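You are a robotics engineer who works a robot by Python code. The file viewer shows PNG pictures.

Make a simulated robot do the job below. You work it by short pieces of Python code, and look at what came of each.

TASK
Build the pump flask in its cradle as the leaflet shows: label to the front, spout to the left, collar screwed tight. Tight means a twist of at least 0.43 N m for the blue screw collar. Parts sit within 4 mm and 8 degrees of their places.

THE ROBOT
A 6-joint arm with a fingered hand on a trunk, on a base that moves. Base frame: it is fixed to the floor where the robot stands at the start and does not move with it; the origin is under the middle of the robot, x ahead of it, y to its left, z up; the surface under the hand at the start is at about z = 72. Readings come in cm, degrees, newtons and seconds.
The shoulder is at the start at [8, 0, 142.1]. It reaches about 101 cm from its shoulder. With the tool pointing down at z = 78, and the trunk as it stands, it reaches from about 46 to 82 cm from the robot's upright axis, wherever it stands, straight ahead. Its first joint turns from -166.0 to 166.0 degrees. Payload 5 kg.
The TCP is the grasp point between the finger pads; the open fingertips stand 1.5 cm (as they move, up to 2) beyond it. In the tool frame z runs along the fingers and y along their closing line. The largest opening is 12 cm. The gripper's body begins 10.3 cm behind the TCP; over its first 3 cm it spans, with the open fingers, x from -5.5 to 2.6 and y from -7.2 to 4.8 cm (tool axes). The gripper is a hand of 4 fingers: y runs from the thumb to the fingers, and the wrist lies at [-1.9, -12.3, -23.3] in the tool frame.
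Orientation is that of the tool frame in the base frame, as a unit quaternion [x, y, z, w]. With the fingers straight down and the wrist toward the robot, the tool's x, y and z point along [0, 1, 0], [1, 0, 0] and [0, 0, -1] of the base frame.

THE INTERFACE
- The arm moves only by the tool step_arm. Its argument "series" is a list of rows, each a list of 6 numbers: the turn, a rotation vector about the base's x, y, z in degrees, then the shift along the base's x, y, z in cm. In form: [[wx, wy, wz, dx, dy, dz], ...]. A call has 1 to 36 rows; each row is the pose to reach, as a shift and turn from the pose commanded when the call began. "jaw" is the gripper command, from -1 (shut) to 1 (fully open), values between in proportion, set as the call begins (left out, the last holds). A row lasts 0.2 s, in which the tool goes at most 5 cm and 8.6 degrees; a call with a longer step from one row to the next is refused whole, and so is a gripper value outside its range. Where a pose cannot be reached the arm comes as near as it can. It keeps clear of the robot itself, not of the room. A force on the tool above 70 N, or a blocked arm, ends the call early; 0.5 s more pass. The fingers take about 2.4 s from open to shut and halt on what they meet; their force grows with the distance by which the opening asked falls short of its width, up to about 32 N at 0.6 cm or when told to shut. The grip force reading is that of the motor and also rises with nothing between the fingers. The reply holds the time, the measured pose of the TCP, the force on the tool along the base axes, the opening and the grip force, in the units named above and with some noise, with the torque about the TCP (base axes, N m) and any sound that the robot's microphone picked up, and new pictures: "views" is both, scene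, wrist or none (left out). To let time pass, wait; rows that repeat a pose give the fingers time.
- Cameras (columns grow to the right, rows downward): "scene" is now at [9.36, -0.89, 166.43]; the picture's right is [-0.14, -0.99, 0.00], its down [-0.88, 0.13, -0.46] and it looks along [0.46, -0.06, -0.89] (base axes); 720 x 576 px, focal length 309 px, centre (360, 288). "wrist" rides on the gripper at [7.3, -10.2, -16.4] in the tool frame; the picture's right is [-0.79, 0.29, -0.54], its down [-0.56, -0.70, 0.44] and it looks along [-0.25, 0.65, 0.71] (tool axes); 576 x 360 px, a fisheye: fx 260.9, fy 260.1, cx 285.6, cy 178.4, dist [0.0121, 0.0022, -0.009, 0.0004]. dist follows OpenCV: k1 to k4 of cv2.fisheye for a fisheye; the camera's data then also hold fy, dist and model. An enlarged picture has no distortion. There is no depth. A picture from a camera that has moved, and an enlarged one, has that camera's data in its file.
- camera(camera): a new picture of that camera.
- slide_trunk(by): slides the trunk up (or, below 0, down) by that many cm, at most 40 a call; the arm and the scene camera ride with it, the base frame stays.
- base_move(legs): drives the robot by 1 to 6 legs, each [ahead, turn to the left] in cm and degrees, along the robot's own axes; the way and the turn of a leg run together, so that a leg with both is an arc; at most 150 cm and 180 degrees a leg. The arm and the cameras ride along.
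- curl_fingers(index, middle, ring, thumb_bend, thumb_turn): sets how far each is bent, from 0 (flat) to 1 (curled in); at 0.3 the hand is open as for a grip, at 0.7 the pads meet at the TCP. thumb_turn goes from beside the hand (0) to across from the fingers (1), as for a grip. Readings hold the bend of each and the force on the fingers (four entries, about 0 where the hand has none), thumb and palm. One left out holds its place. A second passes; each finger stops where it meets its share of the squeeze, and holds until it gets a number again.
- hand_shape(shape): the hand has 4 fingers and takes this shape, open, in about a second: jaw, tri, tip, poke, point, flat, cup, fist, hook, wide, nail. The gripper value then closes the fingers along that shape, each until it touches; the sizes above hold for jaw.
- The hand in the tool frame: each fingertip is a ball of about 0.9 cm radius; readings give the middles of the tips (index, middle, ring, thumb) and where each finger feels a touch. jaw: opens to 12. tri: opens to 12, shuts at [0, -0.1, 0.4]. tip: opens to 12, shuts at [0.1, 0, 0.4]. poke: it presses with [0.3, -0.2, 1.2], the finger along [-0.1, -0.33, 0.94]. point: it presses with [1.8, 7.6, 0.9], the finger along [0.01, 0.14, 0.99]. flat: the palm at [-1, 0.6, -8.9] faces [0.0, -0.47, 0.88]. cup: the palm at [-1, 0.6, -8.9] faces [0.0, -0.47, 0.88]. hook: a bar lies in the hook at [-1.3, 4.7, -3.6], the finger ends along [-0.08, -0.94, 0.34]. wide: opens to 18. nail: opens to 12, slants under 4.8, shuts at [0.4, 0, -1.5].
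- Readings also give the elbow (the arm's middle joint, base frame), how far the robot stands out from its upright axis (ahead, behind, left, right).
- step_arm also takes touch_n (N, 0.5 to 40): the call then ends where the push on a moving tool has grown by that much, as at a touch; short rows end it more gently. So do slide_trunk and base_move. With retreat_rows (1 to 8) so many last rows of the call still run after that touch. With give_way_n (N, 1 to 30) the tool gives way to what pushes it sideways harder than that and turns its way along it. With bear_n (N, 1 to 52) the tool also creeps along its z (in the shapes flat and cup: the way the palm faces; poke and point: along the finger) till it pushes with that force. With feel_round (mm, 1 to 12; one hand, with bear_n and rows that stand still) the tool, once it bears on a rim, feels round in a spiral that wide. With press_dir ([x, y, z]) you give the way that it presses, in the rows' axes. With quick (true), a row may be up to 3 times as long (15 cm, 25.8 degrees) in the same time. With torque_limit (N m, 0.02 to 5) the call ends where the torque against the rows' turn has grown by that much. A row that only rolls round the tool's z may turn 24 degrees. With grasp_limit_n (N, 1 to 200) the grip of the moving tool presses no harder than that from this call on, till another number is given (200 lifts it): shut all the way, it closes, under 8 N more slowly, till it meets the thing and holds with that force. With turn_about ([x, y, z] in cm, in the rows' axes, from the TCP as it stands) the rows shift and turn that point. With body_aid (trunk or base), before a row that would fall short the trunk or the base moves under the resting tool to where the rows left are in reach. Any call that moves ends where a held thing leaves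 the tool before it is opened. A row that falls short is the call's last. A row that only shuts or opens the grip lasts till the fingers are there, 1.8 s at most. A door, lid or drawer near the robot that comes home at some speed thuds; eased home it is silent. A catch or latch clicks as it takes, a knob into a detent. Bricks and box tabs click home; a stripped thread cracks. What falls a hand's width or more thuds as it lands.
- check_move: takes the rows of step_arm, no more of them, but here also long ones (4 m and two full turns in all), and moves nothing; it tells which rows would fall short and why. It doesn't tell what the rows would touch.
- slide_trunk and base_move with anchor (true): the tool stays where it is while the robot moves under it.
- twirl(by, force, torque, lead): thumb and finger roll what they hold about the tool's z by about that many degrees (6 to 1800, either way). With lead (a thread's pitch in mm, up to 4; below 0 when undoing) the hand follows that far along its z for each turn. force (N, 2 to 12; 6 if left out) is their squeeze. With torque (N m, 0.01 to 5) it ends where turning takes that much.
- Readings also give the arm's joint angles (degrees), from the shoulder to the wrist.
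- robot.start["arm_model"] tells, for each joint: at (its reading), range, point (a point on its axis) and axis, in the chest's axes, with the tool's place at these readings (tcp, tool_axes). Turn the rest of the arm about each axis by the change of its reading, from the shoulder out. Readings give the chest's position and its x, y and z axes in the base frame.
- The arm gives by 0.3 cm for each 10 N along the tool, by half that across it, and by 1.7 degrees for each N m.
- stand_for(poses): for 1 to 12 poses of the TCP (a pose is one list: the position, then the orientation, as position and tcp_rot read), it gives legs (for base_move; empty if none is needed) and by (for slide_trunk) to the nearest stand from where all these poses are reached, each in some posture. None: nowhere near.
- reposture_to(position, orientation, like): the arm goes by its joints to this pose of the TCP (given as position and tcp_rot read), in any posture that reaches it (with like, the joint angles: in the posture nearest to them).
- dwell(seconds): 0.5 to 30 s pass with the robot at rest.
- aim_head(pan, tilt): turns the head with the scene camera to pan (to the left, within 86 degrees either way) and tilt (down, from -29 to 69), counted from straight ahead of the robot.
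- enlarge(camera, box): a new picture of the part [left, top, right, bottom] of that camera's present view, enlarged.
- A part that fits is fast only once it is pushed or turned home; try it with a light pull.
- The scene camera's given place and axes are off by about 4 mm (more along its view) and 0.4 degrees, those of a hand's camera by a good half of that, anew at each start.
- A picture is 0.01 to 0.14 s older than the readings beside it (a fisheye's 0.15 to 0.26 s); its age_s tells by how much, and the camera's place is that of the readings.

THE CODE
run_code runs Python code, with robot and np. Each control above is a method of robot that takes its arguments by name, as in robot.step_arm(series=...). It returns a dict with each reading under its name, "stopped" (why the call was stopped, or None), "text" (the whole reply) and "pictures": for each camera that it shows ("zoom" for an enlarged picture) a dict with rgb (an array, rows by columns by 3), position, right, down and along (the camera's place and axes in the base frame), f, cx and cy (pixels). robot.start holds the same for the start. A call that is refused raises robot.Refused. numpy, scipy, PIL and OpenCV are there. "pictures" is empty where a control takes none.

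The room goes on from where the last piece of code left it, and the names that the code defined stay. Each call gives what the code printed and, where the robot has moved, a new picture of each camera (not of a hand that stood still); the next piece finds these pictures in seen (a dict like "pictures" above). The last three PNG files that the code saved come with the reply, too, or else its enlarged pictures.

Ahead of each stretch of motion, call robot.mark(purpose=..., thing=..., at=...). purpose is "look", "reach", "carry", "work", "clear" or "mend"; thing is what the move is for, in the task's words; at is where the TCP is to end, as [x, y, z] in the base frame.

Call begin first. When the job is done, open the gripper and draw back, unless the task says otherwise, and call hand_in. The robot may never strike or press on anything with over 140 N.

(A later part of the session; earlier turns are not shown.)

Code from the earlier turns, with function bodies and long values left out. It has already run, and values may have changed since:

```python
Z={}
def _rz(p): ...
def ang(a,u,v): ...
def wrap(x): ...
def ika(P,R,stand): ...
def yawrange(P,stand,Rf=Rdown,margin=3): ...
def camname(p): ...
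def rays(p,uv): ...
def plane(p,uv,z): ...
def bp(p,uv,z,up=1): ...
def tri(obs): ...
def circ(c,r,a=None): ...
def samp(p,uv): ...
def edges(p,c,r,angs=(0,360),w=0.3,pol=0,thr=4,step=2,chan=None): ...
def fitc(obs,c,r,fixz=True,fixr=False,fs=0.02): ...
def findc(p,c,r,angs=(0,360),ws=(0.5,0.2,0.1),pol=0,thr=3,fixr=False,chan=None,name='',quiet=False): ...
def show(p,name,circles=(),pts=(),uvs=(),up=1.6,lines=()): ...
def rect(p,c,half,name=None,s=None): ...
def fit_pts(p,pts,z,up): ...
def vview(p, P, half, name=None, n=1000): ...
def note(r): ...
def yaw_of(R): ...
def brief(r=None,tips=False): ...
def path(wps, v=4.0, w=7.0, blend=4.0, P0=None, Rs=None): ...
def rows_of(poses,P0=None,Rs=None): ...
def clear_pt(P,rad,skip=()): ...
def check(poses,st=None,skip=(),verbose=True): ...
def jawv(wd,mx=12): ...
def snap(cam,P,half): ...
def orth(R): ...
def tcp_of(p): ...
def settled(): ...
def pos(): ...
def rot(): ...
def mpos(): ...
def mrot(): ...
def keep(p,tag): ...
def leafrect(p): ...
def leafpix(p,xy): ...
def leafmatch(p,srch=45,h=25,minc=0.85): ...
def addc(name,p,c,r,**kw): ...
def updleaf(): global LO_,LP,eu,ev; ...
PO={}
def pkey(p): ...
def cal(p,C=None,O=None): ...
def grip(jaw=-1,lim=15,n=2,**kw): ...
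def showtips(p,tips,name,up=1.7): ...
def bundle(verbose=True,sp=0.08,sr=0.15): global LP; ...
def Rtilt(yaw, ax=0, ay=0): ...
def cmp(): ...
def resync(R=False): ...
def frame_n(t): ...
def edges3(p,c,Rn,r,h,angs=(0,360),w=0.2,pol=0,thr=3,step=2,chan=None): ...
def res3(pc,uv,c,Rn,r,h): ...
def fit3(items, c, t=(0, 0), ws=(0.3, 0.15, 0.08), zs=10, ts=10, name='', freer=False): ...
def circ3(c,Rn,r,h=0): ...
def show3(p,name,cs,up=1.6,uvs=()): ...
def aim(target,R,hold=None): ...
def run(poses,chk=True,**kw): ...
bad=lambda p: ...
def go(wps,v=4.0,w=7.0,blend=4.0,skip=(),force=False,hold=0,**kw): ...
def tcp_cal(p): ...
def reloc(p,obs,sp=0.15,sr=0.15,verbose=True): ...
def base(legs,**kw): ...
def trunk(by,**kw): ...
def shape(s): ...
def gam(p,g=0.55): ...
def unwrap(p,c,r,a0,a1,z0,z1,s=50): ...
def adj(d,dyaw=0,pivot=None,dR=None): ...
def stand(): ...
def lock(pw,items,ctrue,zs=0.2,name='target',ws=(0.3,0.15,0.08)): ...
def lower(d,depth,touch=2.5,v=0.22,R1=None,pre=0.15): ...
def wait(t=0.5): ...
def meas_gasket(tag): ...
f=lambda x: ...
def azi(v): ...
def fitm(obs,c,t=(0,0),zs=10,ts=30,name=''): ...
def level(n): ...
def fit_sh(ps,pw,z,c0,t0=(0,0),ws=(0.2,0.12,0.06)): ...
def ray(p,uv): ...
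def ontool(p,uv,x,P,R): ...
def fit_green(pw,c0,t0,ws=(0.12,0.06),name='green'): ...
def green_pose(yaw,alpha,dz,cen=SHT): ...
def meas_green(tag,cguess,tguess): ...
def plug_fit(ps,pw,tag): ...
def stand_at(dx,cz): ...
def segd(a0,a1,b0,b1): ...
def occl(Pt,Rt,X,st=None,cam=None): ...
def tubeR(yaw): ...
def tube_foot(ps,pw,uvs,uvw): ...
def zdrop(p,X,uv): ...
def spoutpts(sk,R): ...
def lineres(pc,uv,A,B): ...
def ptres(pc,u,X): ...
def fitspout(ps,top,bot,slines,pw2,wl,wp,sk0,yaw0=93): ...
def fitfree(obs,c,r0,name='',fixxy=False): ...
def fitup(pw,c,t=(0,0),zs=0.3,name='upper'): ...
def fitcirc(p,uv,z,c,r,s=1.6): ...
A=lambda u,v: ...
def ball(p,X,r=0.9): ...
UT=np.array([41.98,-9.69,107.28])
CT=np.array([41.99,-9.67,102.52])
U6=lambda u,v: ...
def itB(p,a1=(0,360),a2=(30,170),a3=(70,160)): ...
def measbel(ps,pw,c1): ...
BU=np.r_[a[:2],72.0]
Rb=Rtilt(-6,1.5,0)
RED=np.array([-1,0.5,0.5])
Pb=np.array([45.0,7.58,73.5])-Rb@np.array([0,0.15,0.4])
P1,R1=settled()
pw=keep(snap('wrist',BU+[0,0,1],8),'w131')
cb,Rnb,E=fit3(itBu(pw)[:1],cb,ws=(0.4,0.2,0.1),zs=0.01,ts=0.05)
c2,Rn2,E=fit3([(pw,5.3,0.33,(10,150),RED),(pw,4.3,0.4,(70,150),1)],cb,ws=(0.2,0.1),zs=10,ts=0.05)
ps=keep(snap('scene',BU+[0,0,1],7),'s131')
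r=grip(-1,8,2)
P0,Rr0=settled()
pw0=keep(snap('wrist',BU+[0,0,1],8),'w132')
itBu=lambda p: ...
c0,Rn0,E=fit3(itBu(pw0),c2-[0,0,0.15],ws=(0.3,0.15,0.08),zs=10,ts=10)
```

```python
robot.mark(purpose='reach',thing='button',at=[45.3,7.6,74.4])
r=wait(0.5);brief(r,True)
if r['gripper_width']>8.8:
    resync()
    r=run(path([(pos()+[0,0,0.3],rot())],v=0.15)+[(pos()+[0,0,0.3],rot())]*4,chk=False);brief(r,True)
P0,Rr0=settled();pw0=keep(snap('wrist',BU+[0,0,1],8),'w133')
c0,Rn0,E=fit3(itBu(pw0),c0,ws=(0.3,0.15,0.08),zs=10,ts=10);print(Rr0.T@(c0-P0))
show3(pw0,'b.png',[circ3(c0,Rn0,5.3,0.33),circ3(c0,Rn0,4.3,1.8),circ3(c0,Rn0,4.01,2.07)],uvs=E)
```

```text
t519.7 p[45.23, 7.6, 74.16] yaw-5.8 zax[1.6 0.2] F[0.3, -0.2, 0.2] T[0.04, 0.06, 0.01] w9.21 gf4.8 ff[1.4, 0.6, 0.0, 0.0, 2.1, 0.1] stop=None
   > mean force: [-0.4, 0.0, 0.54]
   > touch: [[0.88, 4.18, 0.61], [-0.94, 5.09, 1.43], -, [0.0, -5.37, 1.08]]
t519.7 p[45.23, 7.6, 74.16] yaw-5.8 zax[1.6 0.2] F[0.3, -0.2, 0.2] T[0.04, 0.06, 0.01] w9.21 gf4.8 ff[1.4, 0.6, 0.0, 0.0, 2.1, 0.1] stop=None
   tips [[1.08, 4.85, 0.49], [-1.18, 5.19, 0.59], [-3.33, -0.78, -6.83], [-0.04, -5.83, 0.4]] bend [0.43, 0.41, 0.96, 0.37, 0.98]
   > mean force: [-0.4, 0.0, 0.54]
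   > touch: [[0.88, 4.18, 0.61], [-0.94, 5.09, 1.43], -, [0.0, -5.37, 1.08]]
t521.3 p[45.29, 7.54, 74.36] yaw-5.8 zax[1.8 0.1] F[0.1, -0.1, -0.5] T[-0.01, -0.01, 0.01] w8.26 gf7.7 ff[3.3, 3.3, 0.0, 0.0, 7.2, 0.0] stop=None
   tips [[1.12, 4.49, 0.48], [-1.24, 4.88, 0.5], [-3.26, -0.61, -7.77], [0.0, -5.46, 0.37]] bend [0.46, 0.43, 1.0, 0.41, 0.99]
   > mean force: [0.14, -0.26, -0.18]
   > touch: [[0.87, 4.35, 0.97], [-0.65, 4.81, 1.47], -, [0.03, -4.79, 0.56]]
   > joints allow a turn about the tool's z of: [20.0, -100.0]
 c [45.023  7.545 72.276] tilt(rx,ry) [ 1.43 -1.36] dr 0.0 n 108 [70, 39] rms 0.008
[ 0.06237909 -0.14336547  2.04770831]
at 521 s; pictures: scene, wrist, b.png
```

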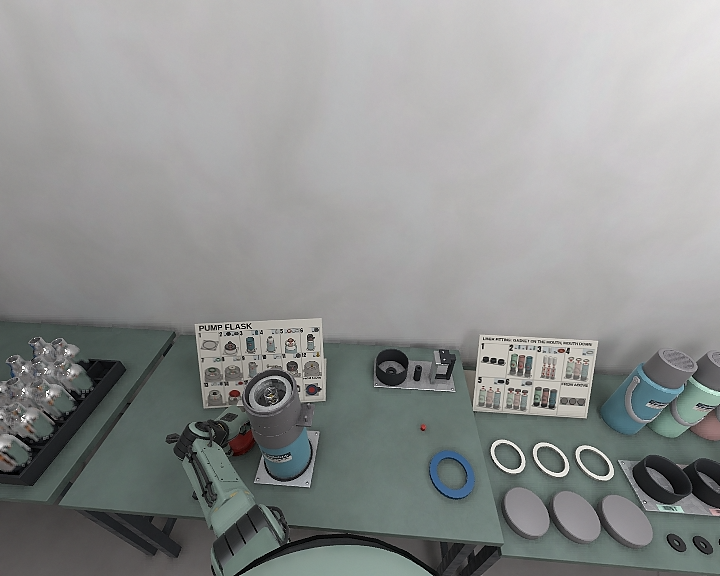

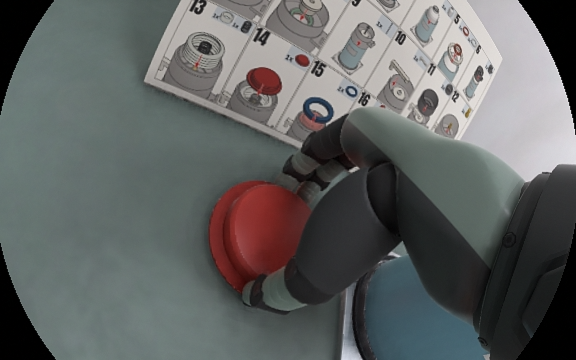

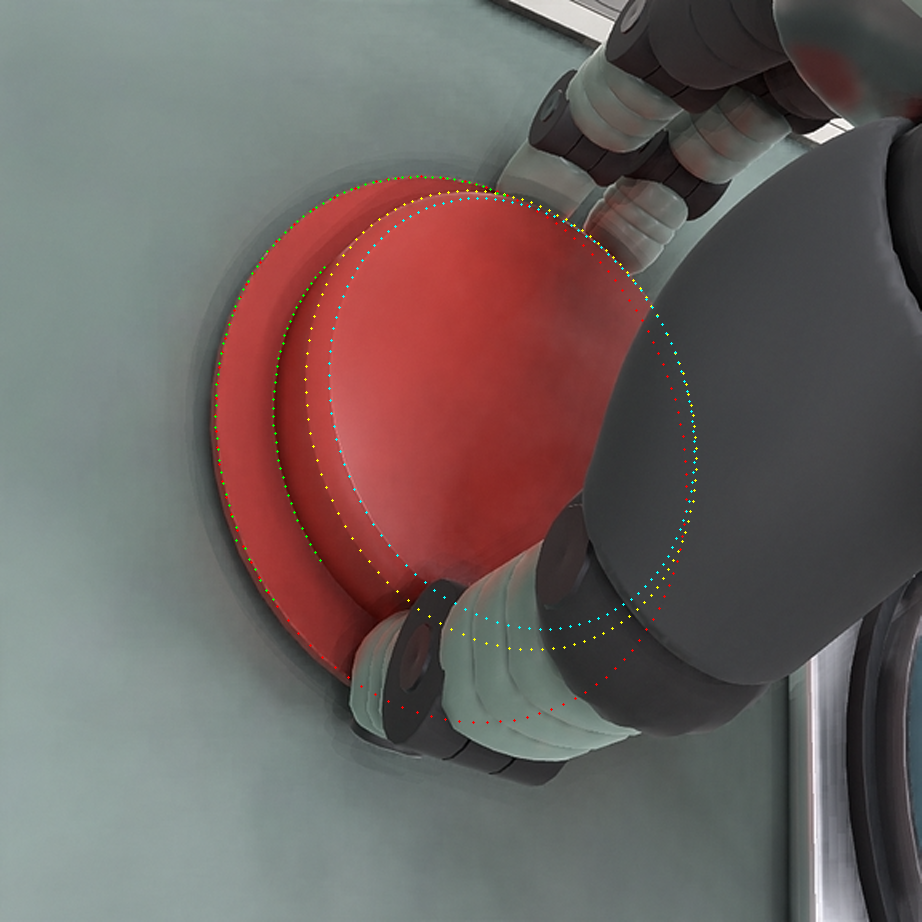

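```python
robot.mark(purpose='carry',thing='button',at=[42.0,-9.65,108.7])
resync()
r=go([(pos()+[0,0,1.2],rot())],v=0.4,hold=5);brief(r,True);P1,R1=settled()
pw=keep(snap('wrist',BU+[0,0,2],8),'w134')
c1,Rn1,E=fit3(itBu(pw),c0+P1-P0,ws=(0.3,0.15,0.08),zs=10,ts=10);print(R1.T@(c1-P1))
show3(pw,'b.png',[circ3(c1,Rn1,5.3,0.33),circ3(c1,Rn1,4.3,1.8),circ3(c1,Rn1,4.01,2.07)],uvs=E)
```

```text
n 6 joint margin (np.float64(41.5), 5, [-37.0, 26.0, 0.0, 53.0, -37.0, -62.0, 71.0]) arm clear (np.float64(2.0), 5, 'palm', 'spoutbar') open-finger clear (np.float64(6.5), 5, 'leaflet')
t523.8 p[45.23, 7.65, 75.43] yaw-5.8 zax[1.8 0.1] F[-0.5, -0.1, 0.4] T[0.0, -0.01, -0.02] w8.3 gf8.0 ff[3.4, 3.3, 0.0, 0.1, 7.5, 0.0] stop=None
   > mean force: [-0.18, -0.22, -0.6]
   > touch: [[0.87, 4.34, 0.96], [-0.56, 4.8, 1.54], -, [0.0, -4.77, 0.59]]
   > joints allow a turn about the tool's z of: [20.0, -110.0]
t523.8 p[45.23, 7.65, 75.43] yaw-5.8 zax[1.8 0.1] F[-0.5, -0.1, 0.4] T[0.0, -0.01, -0.02] w8.3 gf8.0 ff[3.4, 3.3, 0.0, 0.1, 7.5, 0.0] stop=None
   tips [[1.12, 4.49, 0.48], [-1.24, 4.88, 0.5], [-3.32, -0.46, -7.85], [0.0, -5.46, 0.37]] bend [0.46, 0.43, 1.0, 0.41, 0.99]
   > mean force: [-0.18, -0.22, -0.6]
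   > touch: [[0.87, 4.34, 0.96], [-0.56, 4.8, 1.54], -, [0.0, -4.77, 0.59]]
   > joints allow a turn about the tool's z of: [20.0, -110.0]
 c [44.665  7.537 73.852] tilt(rx,ry) [ 1.02 -0.37] dr -0.0 n 92 [70, 39] rms 0.009
[ 0.0987327  -0.35553434  1.69651097]
at 524 s; pictures: scene, wrist, b.png
```

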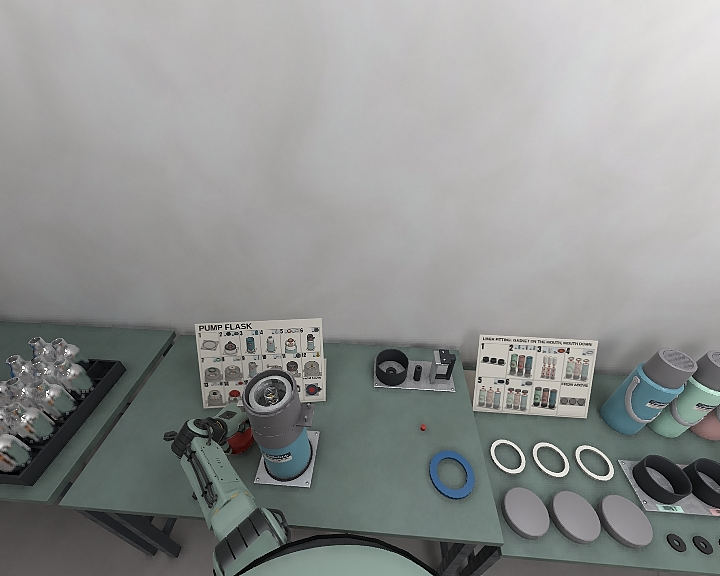

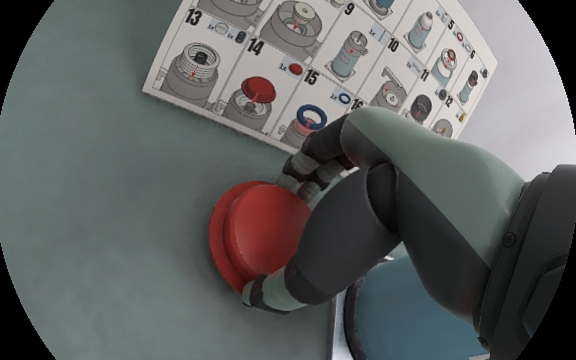

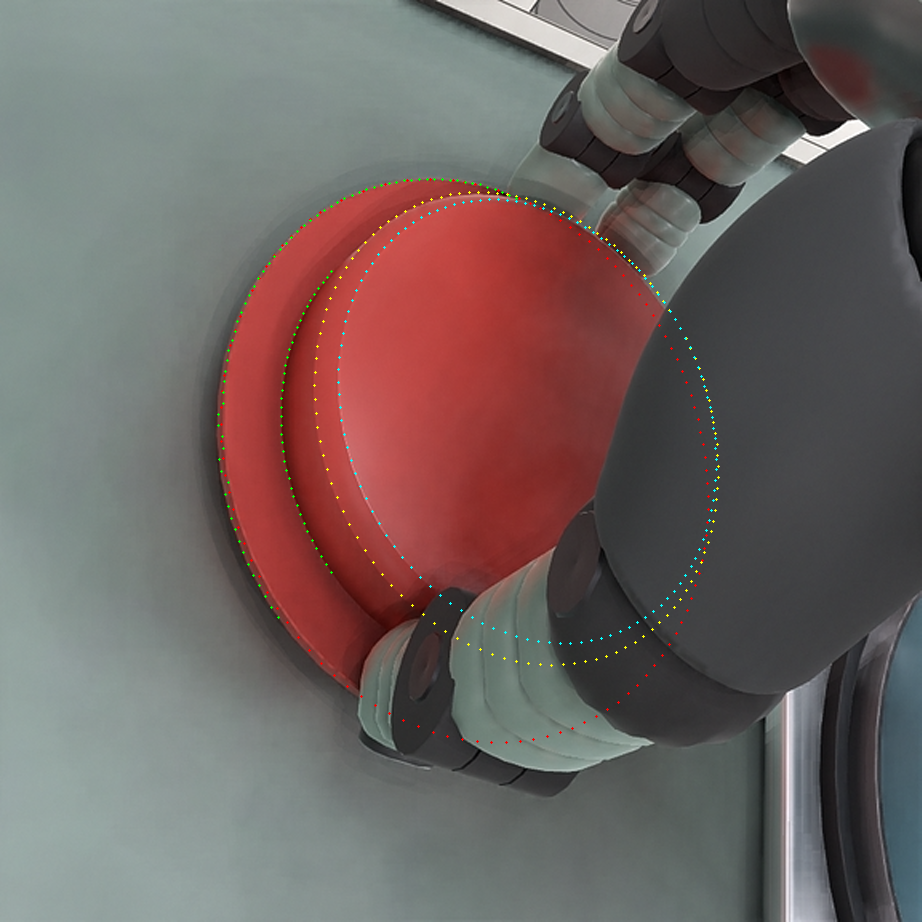

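```python
trunk(12)
HBu=np.array([0.08,-0.3,1.85]);Rb2=Rtilt(-22,1.5,0)
Pg=np.r_[CT[:2],107.28+0.7]-Rb2@HBu;print(Pg)
P0=pos()
r=go([(P0+[0,1.8,8],Rb),(np.array([44.6,10.5,108]),Rb),(np.array([43,1,112.3]),Rtilt(-14,1.5,0)),(Pg+[0,0,2.2],Rb2),(Pg,Rb2)],v=3.3,blend=2.5,hold=3);brief(r,True)
P1,R1=settled();print(P1)
ps=keep(snap('scene',UT+[0,0,1],8),'s135');pw=keep(snap('wrist',UT+[0,0,1],9),'w135')
def measbu(ps,pw,c1):
    PO.clear()
    cU,_,E=fit3([(ps,6.39,-0.8,(165,280),-1)],UT,ws=(0.15,0.08),zs=0.003,ts=0.02,name='step scene')
    off=lock(pw,[(pw,6.39,-0.8,(75,165),-1),(pw,5.93,0,(75,165),-1)],UT,zs=0.05,ws=(0.25,0.12,0.08));print('off',off.round(2))
    its=[(ps,5.3,0.16,(185,310),RED),(ps,4.3,0.4,(185,280),1)]+itBu(pw)
    c,Rn,E=fit3(its,c1+off+[0.1,0,0.05],ws=(0.3,0.15,0.08),name='button')
    for p,n,e in ((ps,'a.png',E[:2]),(pw,'b.png',E[2:])): show3(p,n,[circ(UT,5.59),circ(UT-[0,0,0.8],6.39),circ3(c,Rn,5.3,0.33),circ3(c,Rn,4.3,1.8)],uvs=e)
    PO.clear();return c,Rn,cU
c,Rn,cU=measbu(ps,pw,P1+R1@HBu);print('delta',(cU-c).round(2))
```

```text
t525.8 p[45.26, 7.65, 87.59] yaw-5.8 zax[1.8 0.1] F[-0.5, 0.3, 0.6] T[0.03, 0.0, 0.04] w8.35 gf8.1 ff[3.4, 3.6, 0.0, 0.1, 7.8, 0.0] stop=None
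   > touch: [[0.89, 4.25, 1.05], [-0.66, 4.81, 1.55], -, [-0.1, -4.76, 0.55]]
chest [-8.79, -37.87, 155.81]
[ 42.19319025  -9.83837697 109.83721914]
n 16 joint margin (np.float64(8.9), 13, [-29.0, 14.0, 0.0, 114.0, -36.0, -106.0, 48.0]) arm clear (np.float64(2.2), 0, 'palm', 'spoutbar') open-finger clear (np.float64(1.2), 15, 'stack')
t529.6 p[42.42, -9.78, 109.89] yaw-22.2 zax[ 1.5 -0.6] F[-0.2, -1.2, -0.1] T[0.01, -0.01, -0.01] w8.48 gf8.2 ff[3.3, 4.0, 0.1, 0.0, 7.6, 0.0] stop=None
   > mean force: [-0.26, -0.09, -0.5]
   > touch: [[0.89, 4.29, 1.04], [-0.59, 4.66, 1.48], -, [-0.06, -4.8, 0.52]]
   > joints allow a turn about the tool's z of: [20.0, -130.0]
t529.6 p[42.42, -9.78, 109.89] yaw-22.2 zax[ 1.5 -0.6] F[-0.2, -1.2, -0.1] T[0.01, -0.01, -0.01] w8.48 gf8.2 ff[3.3, 4.0, 0.1, 0.0, 7.6, 0.0] stop=None
   tips [[1.23, 4.45, 0.53], [-1.11, 4.94, 0.45], [-3.42, -0.49, -7.85], [-0.14, -5.37, 0.4]] bend [0.46, 0.43, 1.0, 0.39, 0.99]
   > mean force: [-0.26, -0.09, -0.5]
   > touch: [[0.89, 4.29, 1.04], [-0.59, 4.66, 1.48], -, [-0.06, -4.8, 0.52]]
   > joints allow a turn about the tool's z of: [20.0, -130.0]
[ 42.15243624  -9.75549683 110.04070788]
step scene c [ 41.897  -9.717 107.28 ] tilt(rx,ry) [ 0. -0.] dr -0.0 n 48 [48] rms 0.005
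target c [ 41.938  -9.566 107.3  ] tilt(rx,ry) [0.01 0.  ] dr -0.0 n 77 [35, 45] rms 0.02
off [ 0.04 -0.12 -0.02]
button c [ 41.931  -9.652 108.303] tilt(rx,ry) [ 0.08 -0.88] dr -0.0 n 179 [63, 19, 70, 39] rms 0.016
delta [-0.03 -0.06 -1.02]
at 530 s; pictures: scene, wrist, a.png, b.png
```

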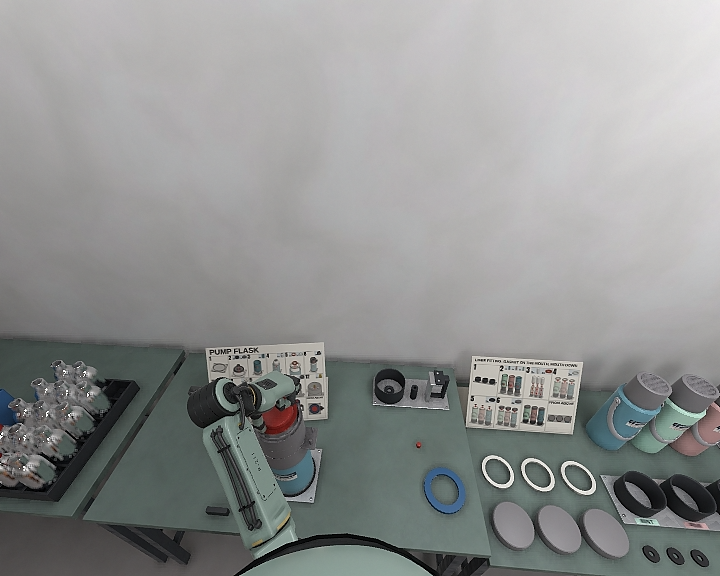

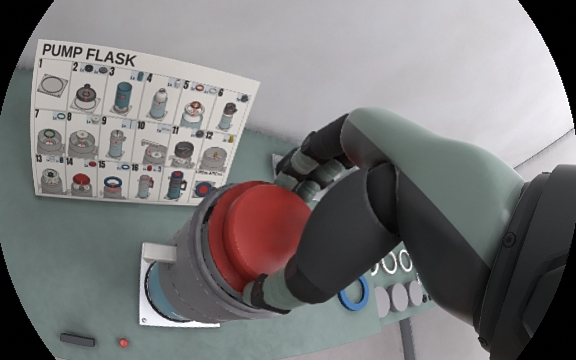

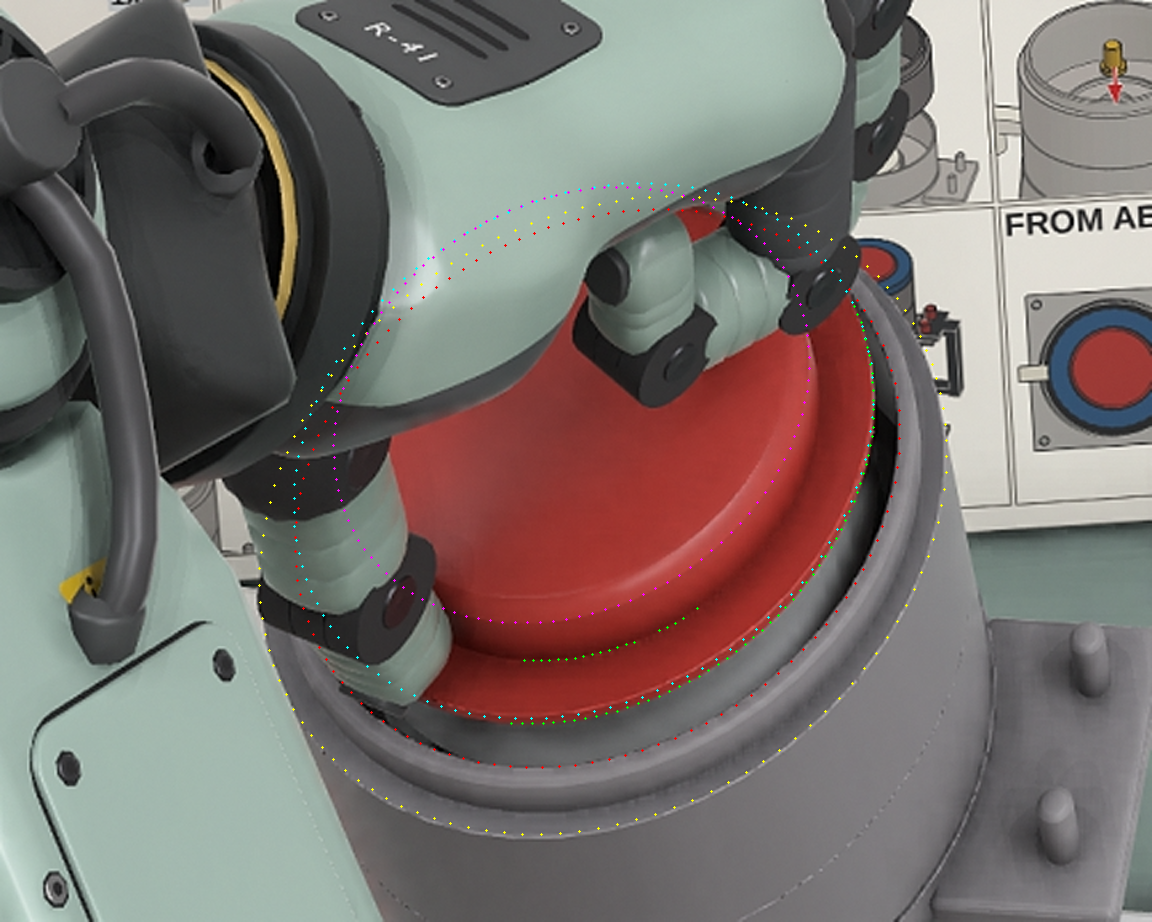

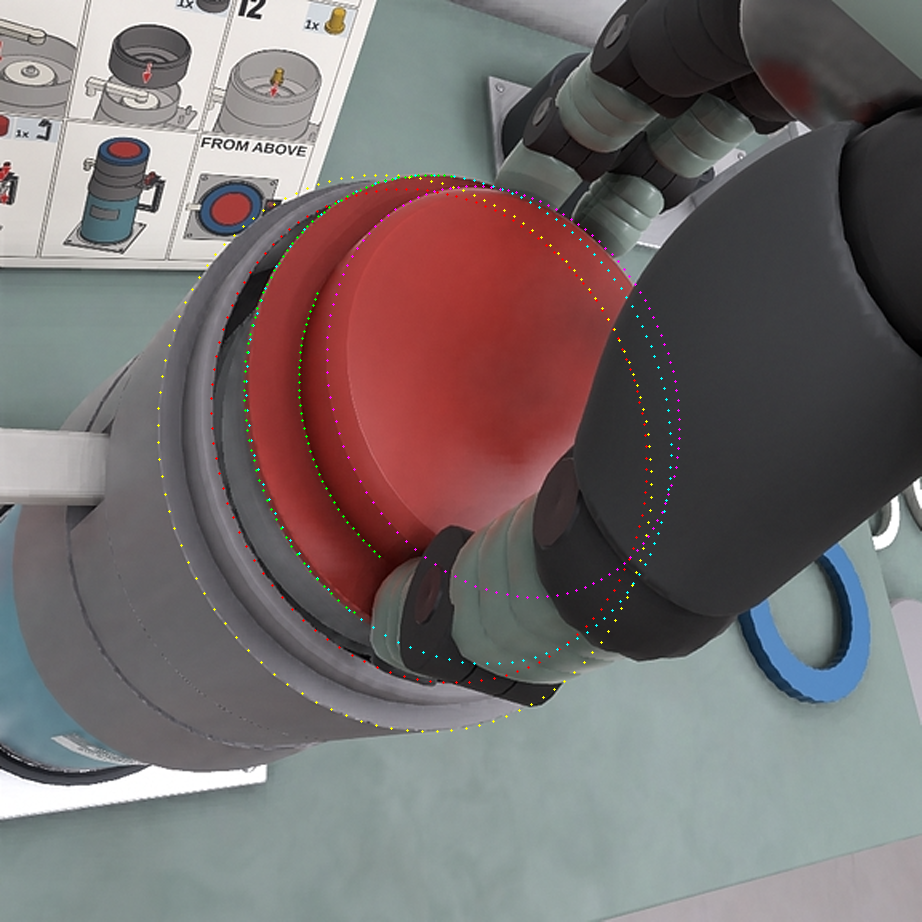

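```python
resync()
r=lower([0.04,-0.02,0],2.1,touch=1.3,v=0.2,pre=0.05);wait(0.5)
P2,R2=settled();print(P2,P2-P1)
ps=keep(snap('scene',UT+[0,0,0],8),'s136');pw=keep(snap('wrist',UT+[0,0,0],9),'w136')
PO.clear();off=lock(pw,[(pw,5.59,0,(75,160),1)],UT,zs=0.05,ws=(0.25,0.12,0.08));print(off)
c2=c+(P2-P1)
cc,Rn,E=fit3([(ps,4.3,0.4,(185,280),1),(ps,4.01,2.07,(200,290),-1),(pw,4.3,0.4,(70,150),1),(pw,4.01,2.07,(70,150),-1)],c2,ws=(0.2,0.12,0.08),name='button')
for p,n,e in ((ps,'a.png',E[:2]),(pw,'b.png',E[2:])): show3(p,n,[circ(UT,5.59),circ3(cc,Rn,5.3,0.33),circ3(cc,Rn,4.3,1.8)],uvs=e)
PO.clear()
```

```text
t531.9 p[42.37, -9.77, 108.82] yaw-22.2 zax[ 1.4 -0.7] F[-0.1, 0.2, -0.7] T[-0.02, 0.04, 0.02] w8.31 gf8.2 ff[3.5, 3.7, 0.1, 0.0, 7.9, 0.0] stop=stopped in row 9: the force on the tool changed by as much as was asked; the commanded pose now lies on the row's line, as far along as the tool got
   tips [[1.23, 4.45, 0.53], [-1.11, 4.94, 0.45], [-3.42, -0.49, -7.85], [0.05, -5.4, 0.4]] bend [0.46, 0.44, 1.0, 0.4, 0.99]
   > touch: [[1.01, 4.21, 0.93], [-0.56, 4.79, 1.58], -, [0.09, -4.85, 0.58]]
   > joints allow a turn about the tool's z of: [20.0, -130.0]
   > stopped in row 9: the force on the tool changed by as much as was asked; the commanded pose now lies on the row's line, as far along as the tool got
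   went [ 0.06 -0.02 -1.21]
t532.4 p[42.36, -9.78, 108.82] yaw-22.2 zax[ 1.4 -0.7] F[0.3, -0.6, 0.4] T[0.01, 0.04, 0.0] w8.31 gf8.3 ff[3.4, 3.7, 0.0, 0.0, 8.3, 0.0] stop=None
   > mean force: [0.27, 0.11, 0.06]
   > touch: [[0.96, 4.26, 0.89], [-0.47, 4.83, 1.51], -, [0.17, -4.86, 0.53]]
[ 42.20795047  -9.7812301  108.82895474] [ 0.05551423 -0.02573327 -1.21175314]
target c [ 41.947  -9.528 107.276] tilt(rx,ry) [-0. -0.] dr -0.0 n 40 [41] rms 0.007
[ 0.03340534 -0.16151207  0.00428498]
button c [ 42.146  -9.647 107.118] tilt(rx,ry) [-0.01 -2.78] dr -0.0 n 109 [20, 13, 40, 39] rms 0.015
at 532 s; pictures: scene, wrist, a.png, b.png
```

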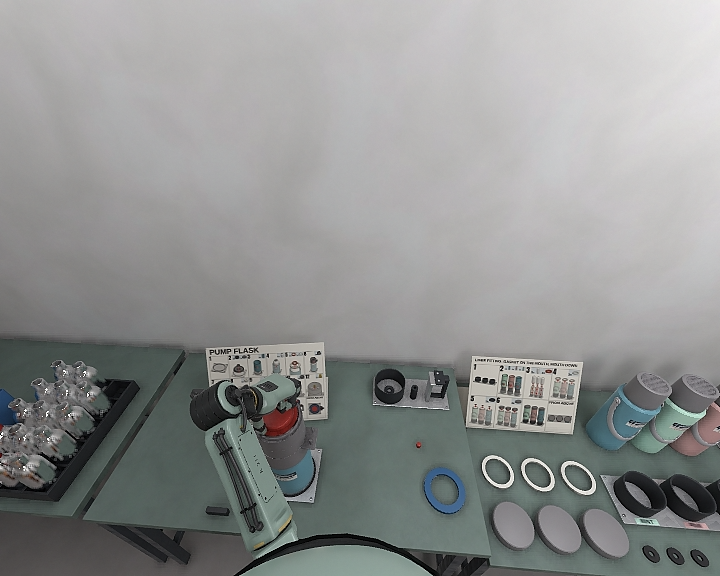

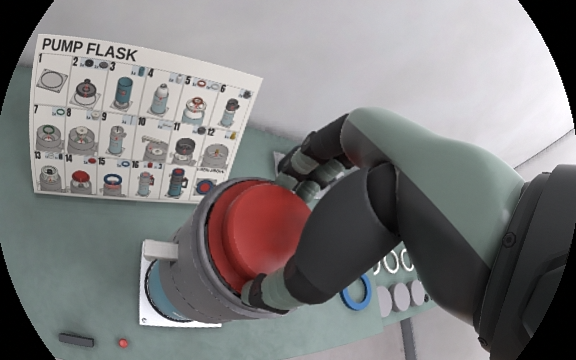

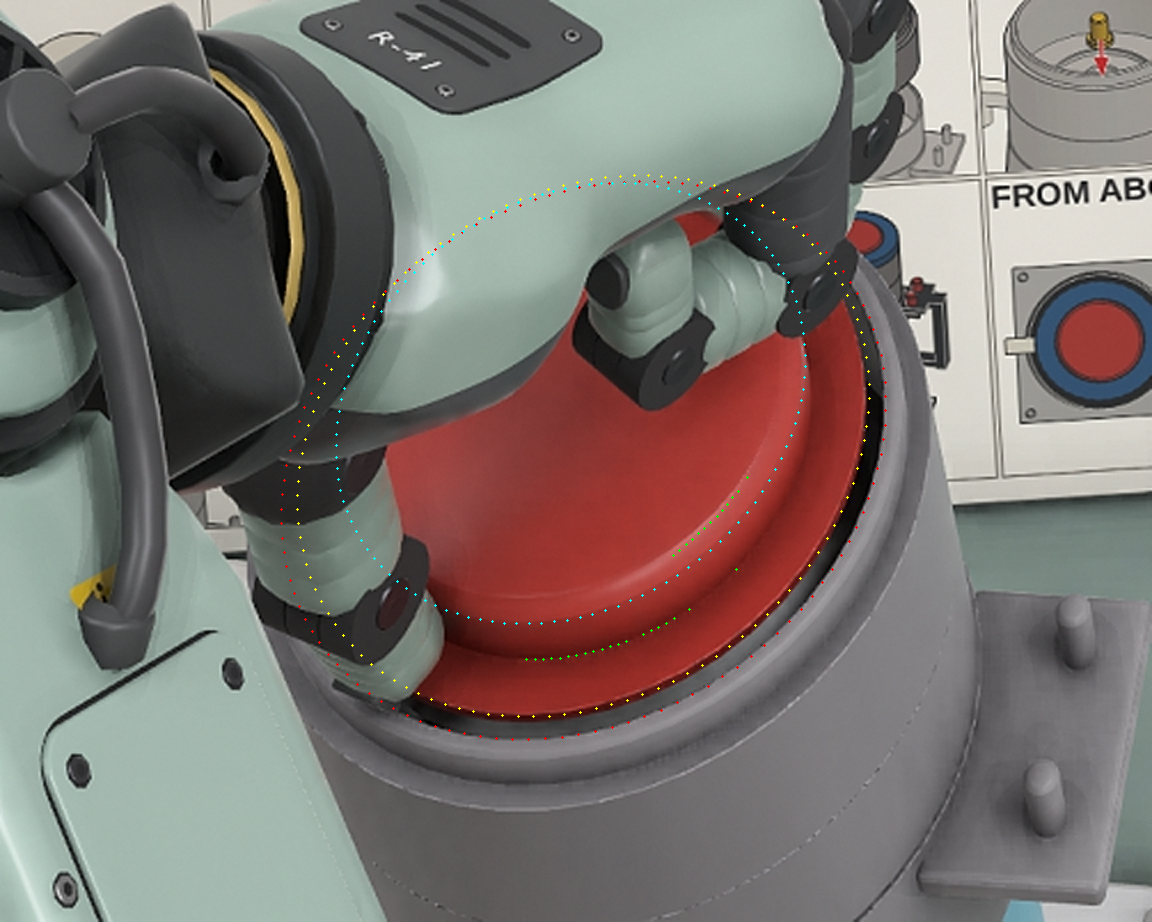

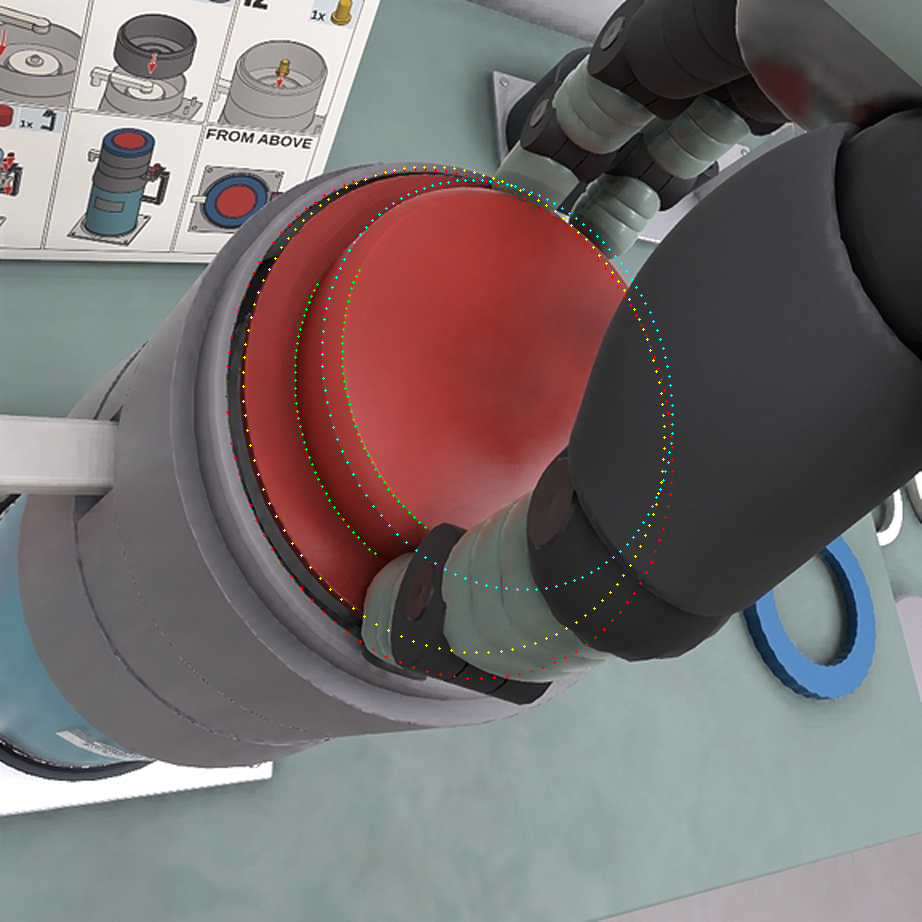

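```python
resync();P0=pos();Rr0=rot()
robot.mark(purpose='clear',thing='button',at=[float(P0[0]),float(P0[1]),111.0])
r=run([(P0+[0,0,0.04],Rr0)]*3+path([(P0+[0,0,2.2],Rr0)],v=1.0),jaw=1,grasp_limit_n=200,chk=False);brief(r,True)
ps=keep(snap('scene',UT+[0,0,0],8),'s137');pw=keep(snap('wrist',UT+[0,0,0],9),'w137')
PO.clear();off=lock(pw,[(pw,5.59,0,(0,160),1)],UT,zs=0.1,ws=(0.3,0.15,0.08));print(off)
c1=np.r_[CT[:2],106.16]
for p,n in ((ps,'a.png'),(pw,'b.png')): show3(p,n,[circ(UT,5.59),circ(c1+[0,0,0.33],5.3),circ(c1+[0,0,0.4],4.3),circ(c1+[0,0,2.07],4.01)])
```

```text
t539.2 p[42.46, -9.71, 111.05] yaw-22.3 zax[ 1.4 -0.7] F[-0.6, -0.3, 0.4] T[0.0, -0.04, 0.0] w11.46 gf0.0 ff[0.0, 0.1, 0.0, 0.1, 0.1, 0.1] stop=None
   tips [[1.19, 6.83, 0.4], [-1.11, 6.81, 0.47], [-3.29, -0.83, -6.58], [0.07, -6.97, 0.2]] bend [0.3, 0.3, 0.95, 0.34, 0.97]
   > joints allow a turn about the tool's z of: [20.0, -130.0]
target c [ 41.973  -9.466 107.264] tilt(rx,ry) [0. 0.] dr -0.0 n 80 [80] rms 0.006
[ 0.00652709 -0.22404598  0.01596345]
at 539 s; pictures: scene, wrist, a.png, b.png
```

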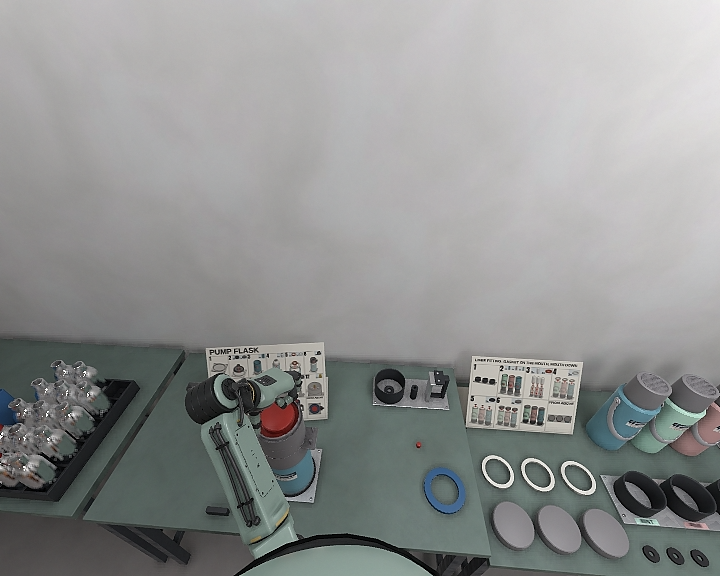

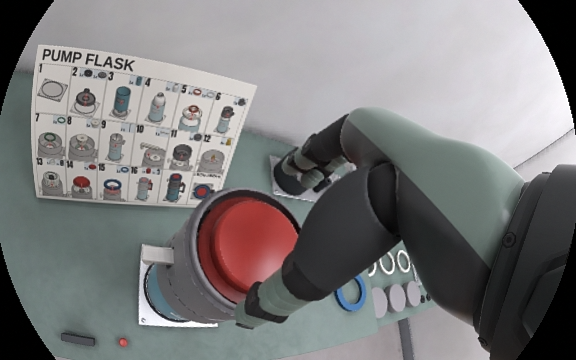

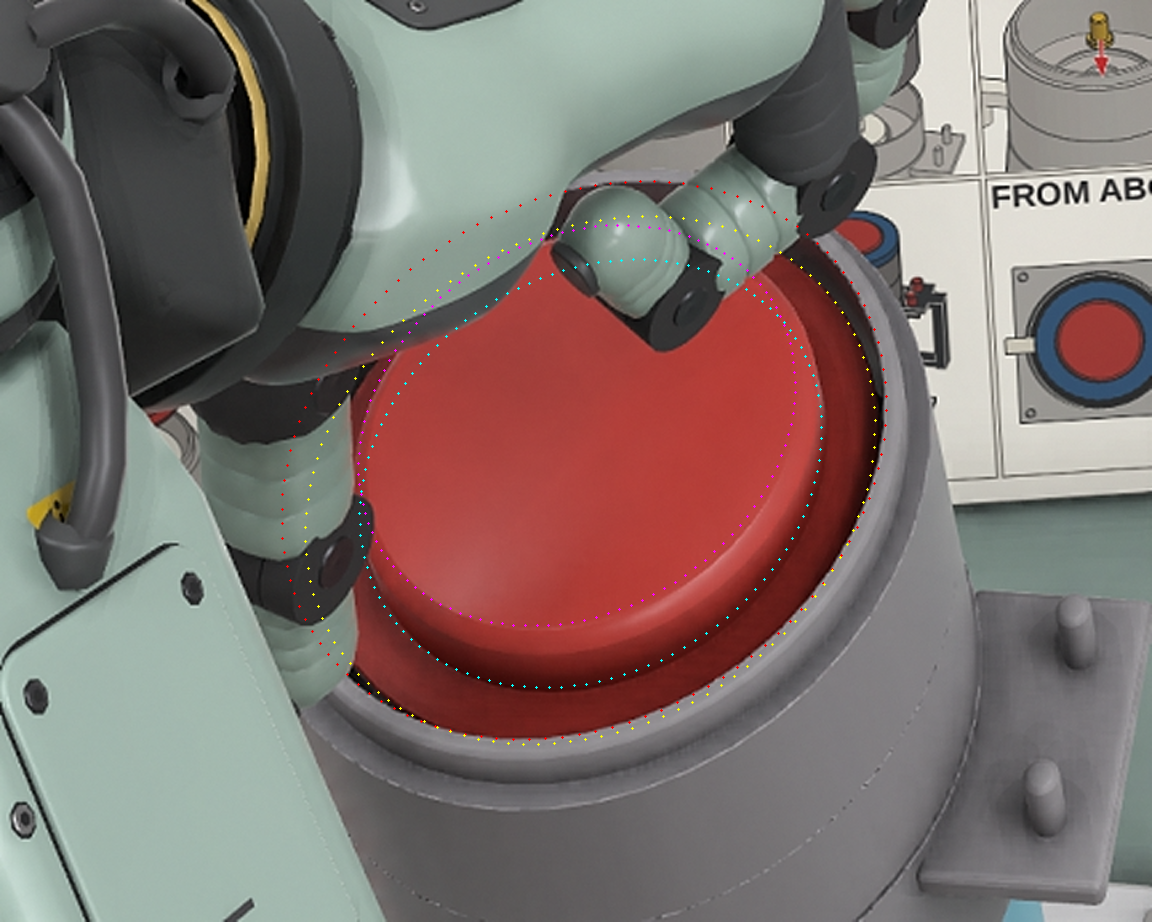

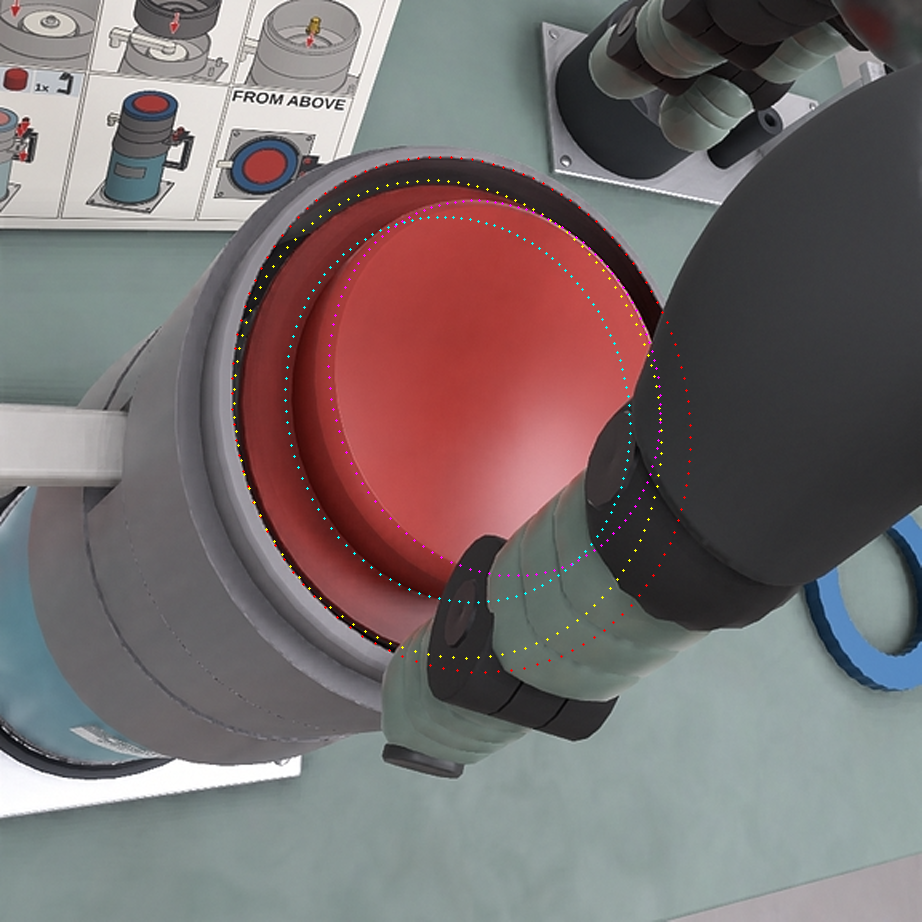

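```python
cB,RnB,E=fit3([(ps,4.3,0.4,(130,280),1),(pw,4.3,0.4,(60,160),1),(pw,5.3,0.33,(0,110),RED)],c1+[0,-0.1,0],ws=(0.2,0.12,0.08),name='button');PO.clear()
CO=np.array([44,-58.5,72.0])
pc_=keep(snap('scene',CO+[0,0,0.5],8),'colS5');pcw=keep(snap('wrist',CO+[0,0,0.5],8),'colW')
show3(pc_,'a.png',[]);show3(Z['colS3'],'b.png',[]);show3(pcw,'c.png',[])
print(Z['colS3']['position'],pcw['position'])
```

```text
button c [ 41.929  -9.817 106.138] tilt(rx,ry) [-0.18  0.26] dr -0.0 n 169 [64, 50, 55] rms 0.009
[  2.87 -36.04 143.73] [ 35.4    1.12 127.21]
at 539 s; pictures: a.png, b.png, c.png
```

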